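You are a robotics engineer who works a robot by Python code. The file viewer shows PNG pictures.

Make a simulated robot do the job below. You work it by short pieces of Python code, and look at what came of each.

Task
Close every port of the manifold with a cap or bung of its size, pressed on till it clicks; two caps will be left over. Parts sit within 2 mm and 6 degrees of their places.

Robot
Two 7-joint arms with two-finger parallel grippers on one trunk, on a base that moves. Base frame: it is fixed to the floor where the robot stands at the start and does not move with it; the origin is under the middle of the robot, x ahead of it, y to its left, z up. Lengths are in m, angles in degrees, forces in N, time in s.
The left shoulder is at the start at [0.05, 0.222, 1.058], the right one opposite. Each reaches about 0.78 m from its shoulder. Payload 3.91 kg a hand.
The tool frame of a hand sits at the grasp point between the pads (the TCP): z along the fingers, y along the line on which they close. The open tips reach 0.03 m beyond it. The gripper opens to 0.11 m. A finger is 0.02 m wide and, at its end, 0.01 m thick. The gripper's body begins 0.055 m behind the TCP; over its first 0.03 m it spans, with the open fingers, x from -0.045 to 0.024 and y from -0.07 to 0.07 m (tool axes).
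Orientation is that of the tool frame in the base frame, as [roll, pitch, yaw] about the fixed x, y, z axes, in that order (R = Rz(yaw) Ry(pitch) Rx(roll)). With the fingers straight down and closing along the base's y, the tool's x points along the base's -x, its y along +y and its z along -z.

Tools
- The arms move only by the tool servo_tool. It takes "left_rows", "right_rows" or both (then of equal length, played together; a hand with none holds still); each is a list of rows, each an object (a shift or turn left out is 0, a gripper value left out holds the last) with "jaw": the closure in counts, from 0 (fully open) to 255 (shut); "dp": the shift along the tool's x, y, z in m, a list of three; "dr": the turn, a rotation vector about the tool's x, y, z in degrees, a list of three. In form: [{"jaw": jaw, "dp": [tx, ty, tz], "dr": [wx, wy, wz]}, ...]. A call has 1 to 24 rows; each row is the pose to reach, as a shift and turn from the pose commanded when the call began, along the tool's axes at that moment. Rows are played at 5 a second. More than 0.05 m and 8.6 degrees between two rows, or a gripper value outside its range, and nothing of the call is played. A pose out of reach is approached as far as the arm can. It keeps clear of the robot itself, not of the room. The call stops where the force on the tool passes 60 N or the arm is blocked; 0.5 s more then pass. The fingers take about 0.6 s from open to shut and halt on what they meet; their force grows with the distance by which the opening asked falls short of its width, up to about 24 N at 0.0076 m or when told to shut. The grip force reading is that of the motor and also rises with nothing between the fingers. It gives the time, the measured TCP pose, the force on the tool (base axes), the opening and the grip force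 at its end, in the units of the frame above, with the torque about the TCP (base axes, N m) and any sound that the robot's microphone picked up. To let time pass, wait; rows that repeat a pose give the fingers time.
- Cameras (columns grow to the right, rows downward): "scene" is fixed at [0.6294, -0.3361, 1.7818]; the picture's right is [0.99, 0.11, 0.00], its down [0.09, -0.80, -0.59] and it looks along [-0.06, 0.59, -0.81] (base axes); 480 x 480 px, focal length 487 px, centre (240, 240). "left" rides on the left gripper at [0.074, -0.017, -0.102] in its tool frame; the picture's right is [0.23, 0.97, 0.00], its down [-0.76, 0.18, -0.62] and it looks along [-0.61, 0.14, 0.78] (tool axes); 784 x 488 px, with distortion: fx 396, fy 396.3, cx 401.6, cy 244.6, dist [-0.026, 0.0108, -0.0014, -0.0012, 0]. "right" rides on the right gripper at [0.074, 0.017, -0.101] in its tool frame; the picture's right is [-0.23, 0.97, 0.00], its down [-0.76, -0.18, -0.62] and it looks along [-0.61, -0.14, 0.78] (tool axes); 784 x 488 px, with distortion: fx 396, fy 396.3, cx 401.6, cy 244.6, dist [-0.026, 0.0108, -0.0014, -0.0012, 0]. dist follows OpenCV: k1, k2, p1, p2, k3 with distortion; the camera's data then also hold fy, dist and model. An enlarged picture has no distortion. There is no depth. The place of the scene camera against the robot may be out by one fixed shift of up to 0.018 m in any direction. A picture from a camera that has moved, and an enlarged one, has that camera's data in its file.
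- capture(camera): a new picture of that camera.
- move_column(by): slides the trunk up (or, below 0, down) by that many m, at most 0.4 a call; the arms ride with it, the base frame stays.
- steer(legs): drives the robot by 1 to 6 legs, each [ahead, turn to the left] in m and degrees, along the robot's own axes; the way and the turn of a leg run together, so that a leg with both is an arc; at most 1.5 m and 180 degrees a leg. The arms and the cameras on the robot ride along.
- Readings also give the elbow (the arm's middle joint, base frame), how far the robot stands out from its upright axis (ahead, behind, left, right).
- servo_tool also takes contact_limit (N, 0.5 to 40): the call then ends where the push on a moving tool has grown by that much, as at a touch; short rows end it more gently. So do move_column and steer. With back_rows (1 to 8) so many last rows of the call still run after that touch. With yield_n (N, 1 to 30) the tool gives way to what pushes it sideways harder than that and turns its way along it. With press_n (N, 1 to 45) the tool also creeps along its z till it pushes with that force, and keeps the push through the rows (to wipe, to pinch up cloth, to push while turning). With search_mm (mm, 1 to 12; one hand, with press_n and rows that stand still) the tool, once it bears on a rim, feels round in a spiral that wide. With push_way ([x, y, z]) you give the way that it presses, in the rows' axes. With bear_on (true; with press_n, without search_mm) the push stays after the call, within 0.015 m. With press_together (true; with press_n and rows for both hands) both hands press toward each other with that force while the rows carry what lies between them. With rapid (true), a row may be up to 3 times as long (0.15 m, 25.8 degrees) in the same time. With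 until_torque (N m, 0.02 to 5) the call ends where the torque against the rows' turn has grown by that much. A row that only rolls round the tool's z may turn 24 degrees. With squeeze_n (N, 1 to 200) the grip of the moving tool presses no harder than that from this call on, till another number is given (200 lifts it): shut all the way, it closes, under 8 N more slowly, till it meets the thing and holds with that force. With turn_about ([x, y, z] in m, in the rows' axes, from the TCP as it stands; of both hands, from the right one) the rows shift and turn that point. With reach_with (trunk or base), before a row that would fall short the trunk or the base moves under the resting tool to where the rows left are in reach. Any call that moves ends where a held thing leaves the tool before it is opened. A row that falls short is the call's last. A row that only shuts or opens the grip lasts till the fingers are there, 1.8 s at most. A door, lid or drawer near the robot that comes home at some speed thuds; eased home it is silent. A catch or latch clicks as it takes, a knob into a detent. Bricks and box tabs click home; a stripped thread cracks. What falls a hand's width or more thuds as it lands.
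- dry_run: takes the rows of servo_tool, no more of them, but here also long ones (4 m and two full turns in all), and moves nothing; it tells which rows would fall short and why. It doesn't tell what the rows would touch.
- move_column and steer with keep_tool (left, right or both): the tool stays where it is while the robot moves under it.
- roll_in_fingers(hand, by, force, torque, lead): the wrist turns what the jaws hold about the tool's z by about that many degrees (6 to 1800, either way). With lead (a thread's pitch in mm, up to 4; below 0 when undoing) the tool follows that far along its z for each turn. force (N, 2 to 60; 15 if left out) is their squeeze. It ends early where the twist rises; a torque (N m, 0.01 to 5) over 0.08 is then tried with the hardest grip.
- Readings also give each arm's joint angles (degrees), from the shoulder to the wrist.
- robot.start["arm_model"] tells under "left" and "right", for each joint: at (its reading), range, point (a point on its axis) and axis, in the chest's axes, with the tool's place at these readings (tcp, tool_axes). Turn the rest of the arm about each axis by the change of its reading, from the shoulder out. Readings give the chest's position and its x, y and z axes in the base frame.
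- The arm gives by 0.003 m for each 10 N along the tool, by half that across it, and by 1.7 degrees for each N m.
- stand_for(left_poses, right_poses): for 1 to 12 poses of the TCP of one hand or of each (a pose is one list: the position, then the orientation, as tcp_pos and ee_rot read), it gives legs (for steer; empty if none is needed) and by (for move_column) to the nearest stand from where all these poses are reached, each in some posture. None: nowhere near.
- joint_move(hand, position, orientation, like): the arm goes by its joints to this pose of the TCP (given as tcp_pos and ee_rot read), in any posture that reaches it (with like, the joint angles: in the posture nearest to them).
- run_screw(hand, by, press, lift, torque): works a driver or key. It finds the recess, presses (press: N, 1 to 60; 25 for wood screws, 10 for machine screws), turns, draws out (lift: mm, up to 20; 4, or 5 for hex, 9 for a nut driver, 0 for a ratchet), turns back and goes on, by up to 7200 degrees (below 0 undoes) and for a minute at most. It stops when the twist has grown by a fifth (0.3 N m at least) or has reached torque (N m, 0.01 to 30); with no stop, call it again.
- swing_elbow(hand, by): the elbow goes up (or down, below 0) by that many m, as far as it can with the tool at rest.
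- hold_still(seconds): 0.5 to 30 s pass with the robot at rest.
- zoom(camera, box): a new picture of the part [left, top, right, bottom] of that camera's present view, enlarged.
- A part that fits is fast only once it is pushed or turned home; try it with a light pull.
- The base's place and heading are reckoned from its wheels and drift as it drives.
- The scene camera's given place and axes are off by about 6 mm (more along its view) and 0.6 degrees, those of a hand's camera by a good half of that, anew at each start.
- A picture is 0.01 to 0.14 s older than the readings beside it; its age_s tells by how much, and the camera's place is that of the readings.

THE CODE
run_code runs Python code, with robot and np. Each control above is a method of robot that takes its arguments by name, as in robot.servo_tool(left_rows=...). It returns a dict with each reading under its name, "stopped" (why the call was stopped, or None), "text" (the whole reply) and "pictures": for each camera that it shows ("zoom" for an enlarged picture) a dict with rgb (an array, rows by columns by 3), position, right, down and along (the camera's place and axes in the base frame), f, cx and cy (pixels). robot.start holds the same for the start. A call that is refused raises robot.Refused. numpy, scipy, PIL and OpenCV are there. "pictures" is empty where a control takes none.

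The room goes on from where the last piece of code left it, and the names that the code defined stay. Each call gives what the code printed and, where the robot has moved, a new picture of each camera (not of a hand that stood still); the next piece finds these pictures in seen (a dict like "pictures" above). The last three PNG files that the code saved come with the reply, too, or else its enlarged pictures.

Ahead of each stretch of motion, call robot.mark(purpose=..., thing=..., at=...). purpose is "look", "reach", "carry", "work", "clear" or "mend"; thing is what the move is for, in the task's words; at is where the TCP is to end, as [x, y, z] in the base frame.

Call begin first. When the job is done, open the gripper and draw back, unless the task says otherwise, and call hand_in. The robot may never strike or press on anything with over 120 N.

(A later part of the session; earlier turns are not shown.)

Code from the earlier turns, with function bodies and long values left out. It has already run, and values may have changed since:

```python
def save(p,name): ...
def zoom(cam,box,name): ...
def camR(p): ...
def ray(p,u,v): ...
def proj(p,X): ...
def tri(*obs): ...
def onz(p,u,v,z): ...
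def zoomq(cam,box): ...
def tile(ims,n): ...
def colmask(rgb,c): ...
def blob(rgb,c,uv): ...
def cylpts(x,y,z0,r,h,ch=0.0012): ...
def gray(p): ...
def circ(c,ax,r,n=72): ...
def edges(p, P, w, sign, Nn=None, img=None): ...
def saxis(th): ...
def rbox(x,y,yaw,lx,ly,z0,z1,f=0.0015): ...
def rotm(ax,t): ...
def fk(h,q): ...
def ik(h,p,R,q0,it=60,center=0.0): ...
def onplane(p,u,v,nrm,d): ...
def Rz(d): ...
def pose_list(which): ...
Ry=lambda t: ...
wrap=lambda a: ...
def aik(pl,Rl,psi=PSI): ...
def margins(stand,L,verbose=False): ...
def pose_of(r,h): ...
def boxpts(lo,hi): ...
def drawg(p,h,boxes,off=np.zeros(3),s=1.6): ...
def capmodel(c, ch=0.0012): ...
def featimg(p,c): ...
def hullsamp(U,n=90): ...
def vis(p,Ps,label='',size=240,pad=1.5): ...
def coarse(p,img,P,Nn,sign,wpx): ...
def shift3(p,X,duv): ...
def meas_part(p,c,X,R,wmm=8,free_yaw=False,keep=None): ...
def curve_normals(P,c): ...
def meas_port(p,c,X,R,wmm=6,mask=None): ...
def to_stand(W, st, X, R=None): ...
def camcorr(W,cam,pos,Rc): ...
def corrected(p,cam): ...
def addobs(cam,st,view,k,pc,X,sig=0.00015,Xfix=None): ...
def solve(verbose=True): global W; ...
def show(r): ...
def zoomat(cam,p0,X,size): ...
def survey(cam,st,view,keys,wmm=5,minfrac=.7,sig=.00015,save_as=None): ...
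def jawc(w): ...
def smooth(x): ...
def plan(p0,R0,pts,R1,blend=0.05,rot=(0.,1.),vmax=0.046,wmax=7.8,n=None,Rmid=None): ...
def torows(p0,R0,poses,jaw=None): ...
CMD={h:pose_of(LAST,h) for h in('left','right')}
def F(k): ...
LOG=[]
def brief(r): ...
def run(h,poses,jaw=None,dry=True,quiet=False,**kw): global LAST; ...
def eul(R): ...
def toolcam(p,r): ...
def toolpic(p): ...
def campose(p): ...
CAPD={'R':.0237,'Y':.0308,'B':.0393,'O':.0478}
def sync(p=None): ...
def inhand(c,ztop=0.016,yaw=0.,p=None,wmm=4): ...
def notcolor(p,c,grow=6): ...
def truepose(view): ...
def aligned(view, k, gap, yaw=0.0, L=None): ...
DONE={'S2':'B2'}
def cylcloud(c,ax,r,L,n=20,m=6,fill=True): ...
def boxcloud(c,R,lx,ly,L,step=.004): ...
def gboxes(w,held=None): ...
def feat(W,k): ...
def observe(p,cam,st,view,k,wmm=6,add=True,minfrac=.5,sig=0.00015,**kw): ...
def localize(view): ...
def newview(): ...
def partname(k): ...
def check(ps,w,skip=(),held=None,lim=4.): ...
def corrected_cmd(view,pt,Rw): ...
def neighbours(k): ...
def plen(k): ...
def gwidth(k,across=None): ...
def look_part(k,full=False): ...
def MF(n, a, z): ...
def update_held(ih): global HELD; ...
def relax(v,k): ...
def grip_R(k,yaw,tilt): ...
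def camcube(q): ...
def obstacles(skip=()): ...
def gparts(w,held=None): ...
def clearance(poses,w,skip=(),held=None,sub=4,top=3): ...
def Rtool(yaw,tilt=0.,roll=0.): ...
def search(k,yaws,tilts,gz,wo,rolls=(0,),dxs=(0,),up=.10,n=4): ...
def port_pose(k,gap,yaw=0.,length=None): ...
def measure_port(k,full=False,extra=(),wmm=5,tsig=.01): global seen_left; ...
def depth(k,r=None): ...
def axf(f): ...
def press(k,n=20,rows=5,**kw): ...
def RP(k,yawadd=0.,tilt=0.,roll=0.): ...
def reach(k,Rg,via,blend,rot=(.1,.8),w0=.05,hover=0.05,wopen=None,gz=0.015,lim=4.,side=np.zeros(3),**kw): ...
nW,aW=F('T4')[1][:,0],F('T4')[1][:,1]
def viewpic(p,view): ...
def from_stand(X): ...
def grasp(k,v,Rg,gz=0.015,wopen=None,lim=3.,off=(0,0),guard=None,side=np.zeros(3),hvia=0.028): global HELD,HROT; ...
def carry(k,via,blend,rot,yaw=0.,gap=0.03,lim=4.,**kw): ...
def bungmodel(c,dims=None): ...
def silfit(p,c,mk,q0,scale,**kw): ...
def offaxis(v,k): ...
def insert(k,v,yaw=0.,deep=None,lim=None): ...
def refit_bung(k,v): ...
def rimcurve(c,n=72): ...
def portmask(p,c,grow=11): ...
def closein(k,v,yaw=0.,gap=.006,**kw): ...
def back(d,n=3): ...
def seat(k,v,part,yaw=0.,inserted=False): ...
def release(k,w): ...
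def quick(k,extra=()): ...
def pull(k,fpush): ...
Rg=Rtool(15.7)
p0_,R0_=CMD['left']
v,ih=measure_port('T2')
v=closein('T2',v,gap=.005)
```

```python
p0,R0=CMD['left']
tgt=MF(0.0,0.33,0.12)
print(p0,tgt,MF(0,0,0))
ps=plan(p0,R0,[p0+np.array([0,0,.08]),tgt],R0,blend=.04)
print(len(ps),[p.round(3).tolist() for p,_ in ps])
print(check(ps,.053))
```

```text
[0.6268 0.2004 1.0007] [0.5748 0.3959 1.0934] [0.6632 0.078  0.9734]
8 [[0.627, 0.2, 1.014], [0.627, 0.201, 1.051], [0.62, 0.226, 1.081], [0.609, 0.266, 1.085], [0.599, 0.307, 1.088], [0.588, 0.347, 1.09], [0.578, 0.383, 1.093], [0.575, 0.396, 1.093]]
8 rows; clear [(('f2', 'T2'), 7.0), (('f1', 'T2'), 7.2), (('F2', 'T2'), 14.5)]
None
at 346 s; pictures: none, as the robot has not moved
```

```python
release('T2',CAPD['B']+.014)
p0,R0=CMD['left']
tgt=MF(0.0,0.33,0.13)
robot.mark(purpose='clear',thing='manifold',at=tgt.round(4).tolist())
ps=plan(p0,R0,[p0+np.array([0,0,.085]),tgt],R0,blend=.04)
check(ps,.053)
r=run('left',ps,jaw=[None]*3+[0]*(len(ps)-3))
print(r['text'])
```

```text
released, width 0.0539 force [0.3, -0.1, -0.4] heard None
8 rows; clear [(('f1', 'T2'), 5.6), (('F1', 'T2'), 5.8), (('f2', 'T2'), 8.5)]
clock: 349.2 ; tcp_pos: [0.5752, 0.3974, 1.1051] ; ee_rot: [179.8, -0.3, -164.3] ; wrist_force: [-0.3, 0.0, -0.6] ; torque: [-0.02, 0.05, 0.02] ; gripper_width: 0.1101 ; finger_force: 0.1 ; joint angles: [91.5, 90.7, -63.4, 119.8, 105.0, -114.4, 48.1] ; left joints allow a turn about the tool's z of: [220.0, -120.0] ; chest position: [0.2805, 0.0008, 1.1646] 
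clock: 349.2
left_tcp_pos: [0.5752, 0.3974, 1.1051]
left_ee_rot: [179.8, -0.3, -164.3]
left_wrist_force: [-0.3, 0.0, -0.6]
left_torque: [-0.02, 0.05, 0.02]
left_gripper_width: 0.1101
left_finger_force: 0.1
left_joint angles: [91.5, 90.7, -63.4, 119.8, 105.0, -114.4, 48.1]
left_elbow: [0.3459, 0.5206, 1.1708]
right_tcp_pos: [0.5565, -0.3701, 1.0903]
right_ee_rot: [180.0, 0.0, 180.0]
right_wrist_force: [-0.7, 0.5, -0.7]
right_torque: [0.0, -0.01, 0.01]
right_gripper_width: 0.11
right_finger_force: 0.0
right_joint angles: [137.0, 92.5, -109.3, 127.6, 106.3, -112.9, 38.7]
right_elbow: [0.3407, -0.5205, 1.1635]
left joints allow a turn about the tool's z of: [220.0, -120.0]
trunk travel left (down, up): [-0.404, 0.079]
robot x, y, heading: [0.2796, -0.0033, 0.1]
stands out: [0.342, 0.293, 0.58, 0.583]
chest position: [0.2805, 0.0008, 1.1646]
chest axes: [[1.0, -0.0002, 0.0], [0.0002, 1.0, 0.0], [0.0, 0.0, 1.0]]
at 349 s; pictures: scene, left
```

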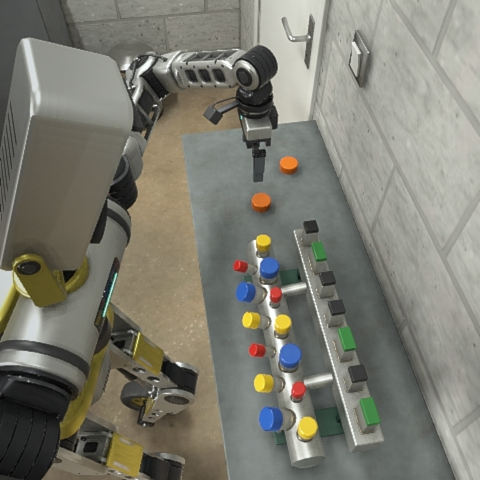

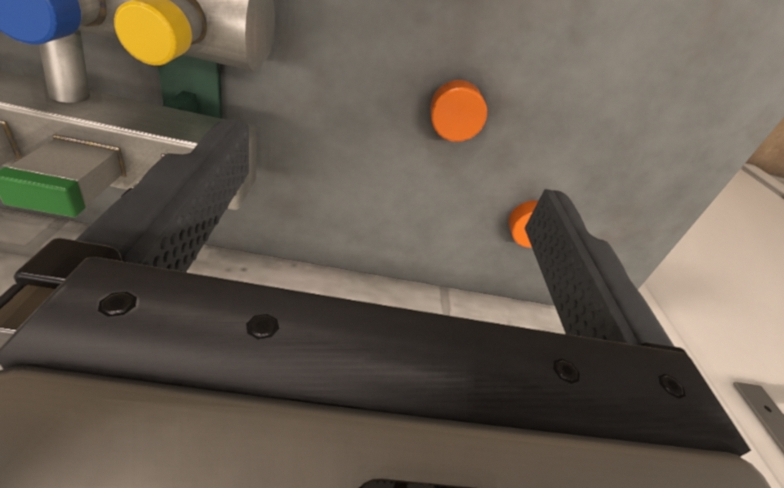

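```python
from PIL import Image
for i,box in enumerate(([225,210,345,330],[240,290,370,420],[255,350,385,480])):
    z=robot.zoom(camera='scene',box=box)
    im=z['pictures']['zoom']['rgb']
    Image.fromarray(im).resize((960,960),Image.LANCZOS).save(f'final{i}.png')
print([(r['clock'],r['heard']) for r in LOG if r.get('heard')][-4:])
```

```text
[(326.3, 'snap'), (327.2, 'pop'), (331.4, 'snap'), (345.0, 'snap')]
at 349 s; pictures: final0.png, final1.png, final2.png
```

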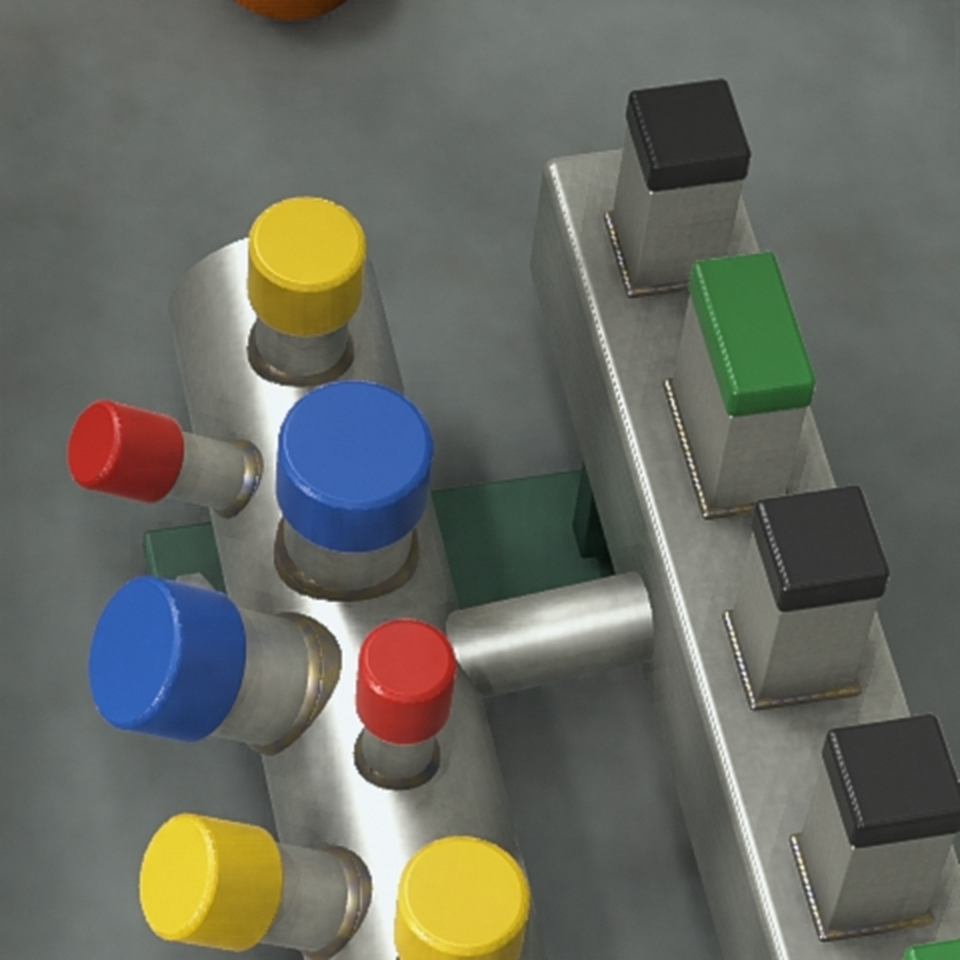

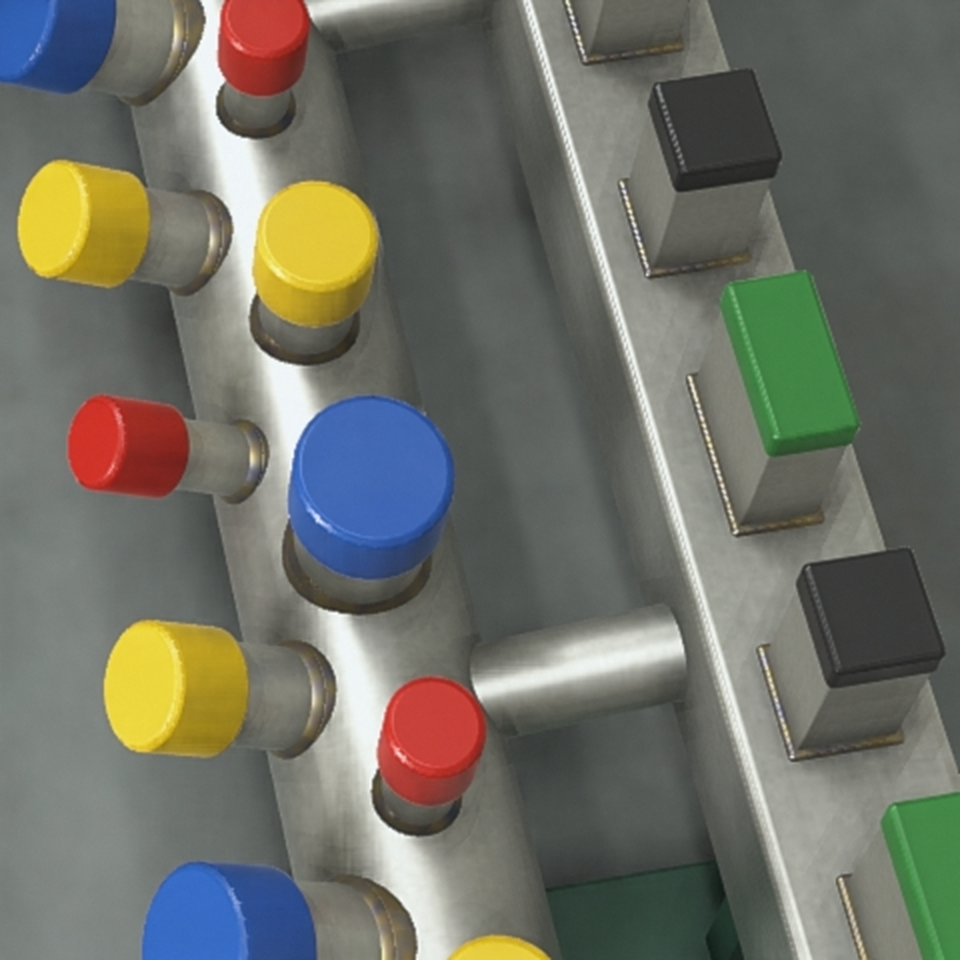

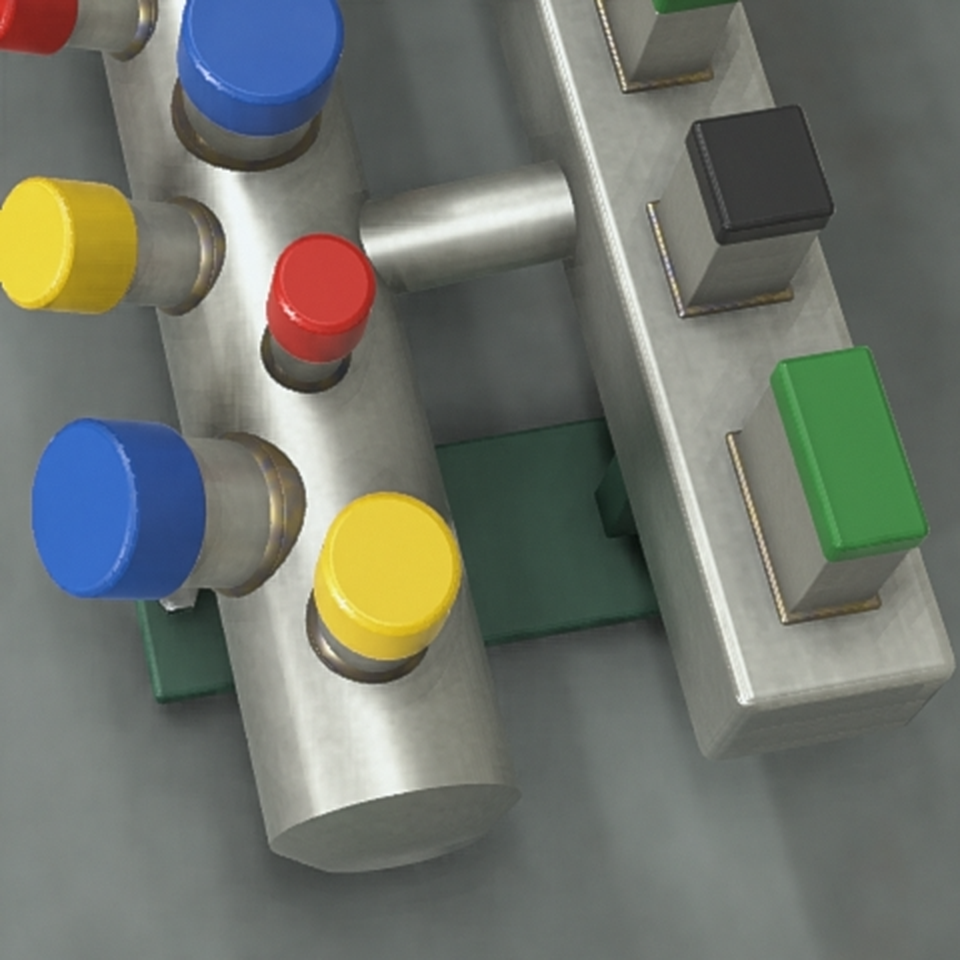

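```python
a=robot.start['pictures']['scene']['rgb']; b=robot.capture(camera='scene')['pictures']['scene']['rgb']
Image.fromarray(np.concatenate([a,b],1)).resize((1920,960),Image.LANCZOS).save('cmp.png')
```

```text
at 349 s; pictures: cmp.png
```

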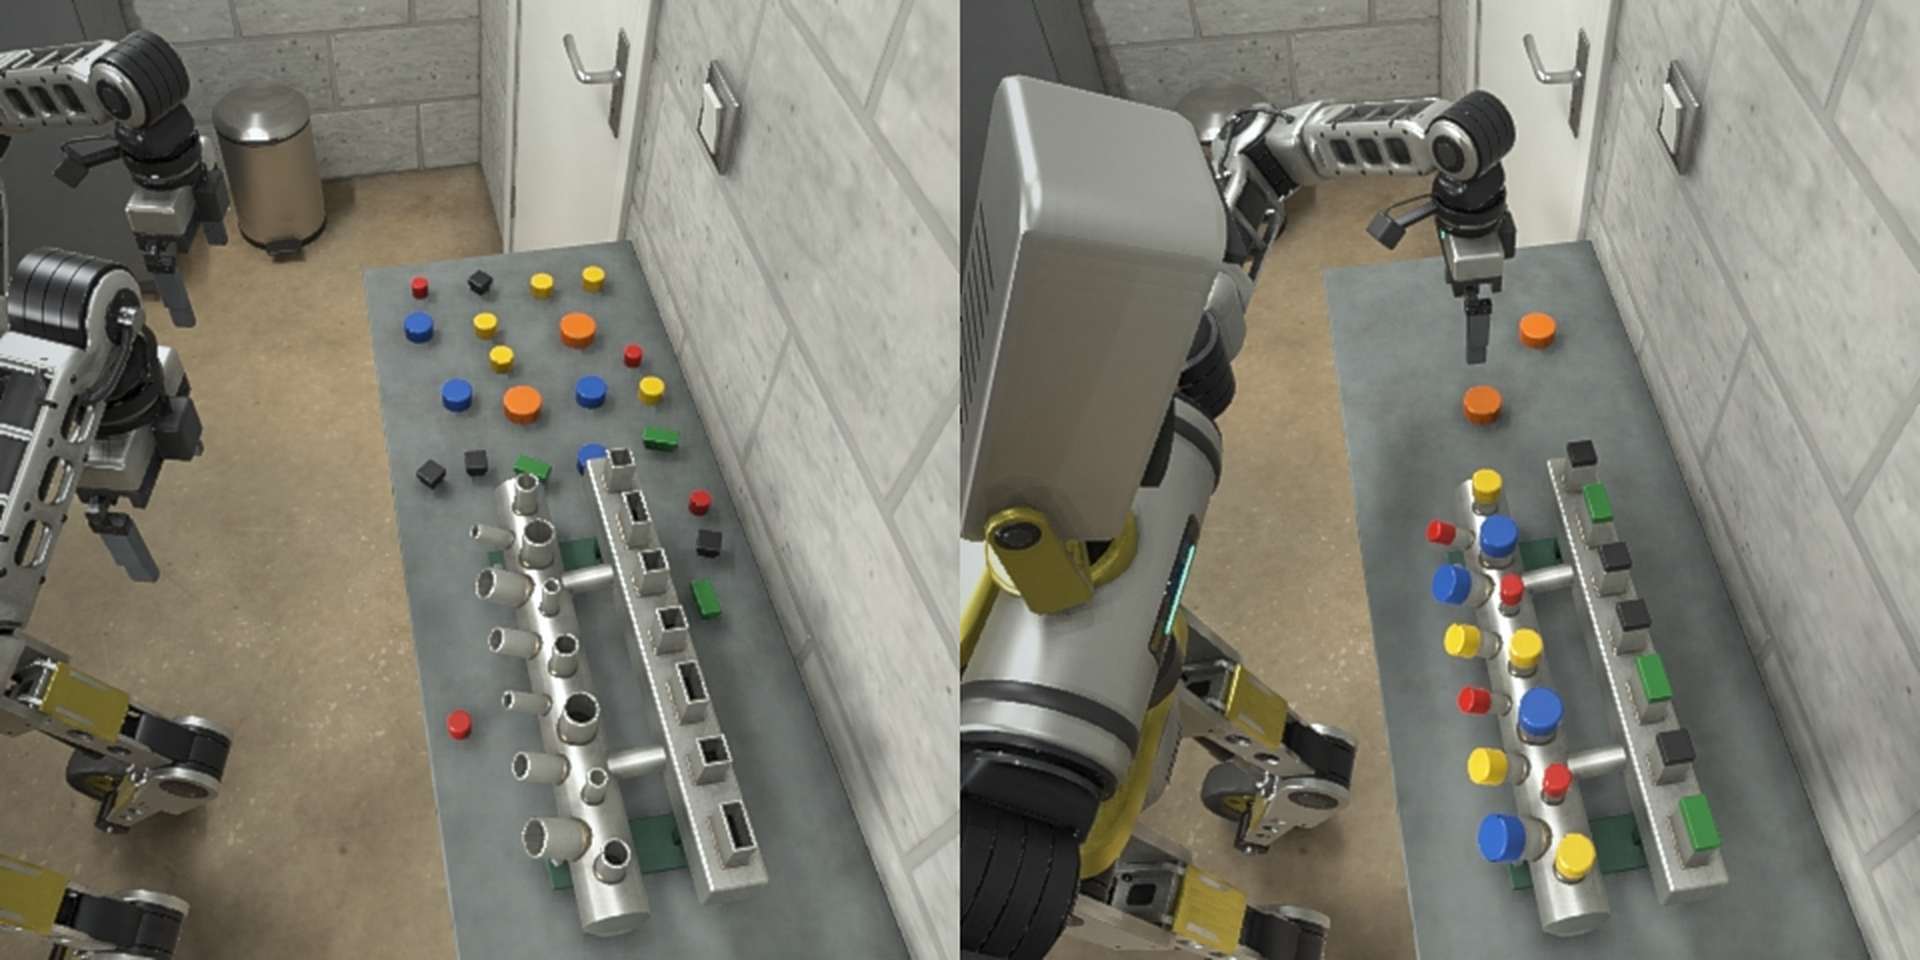

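Request:
hand_in()

```text
Handed in.
```

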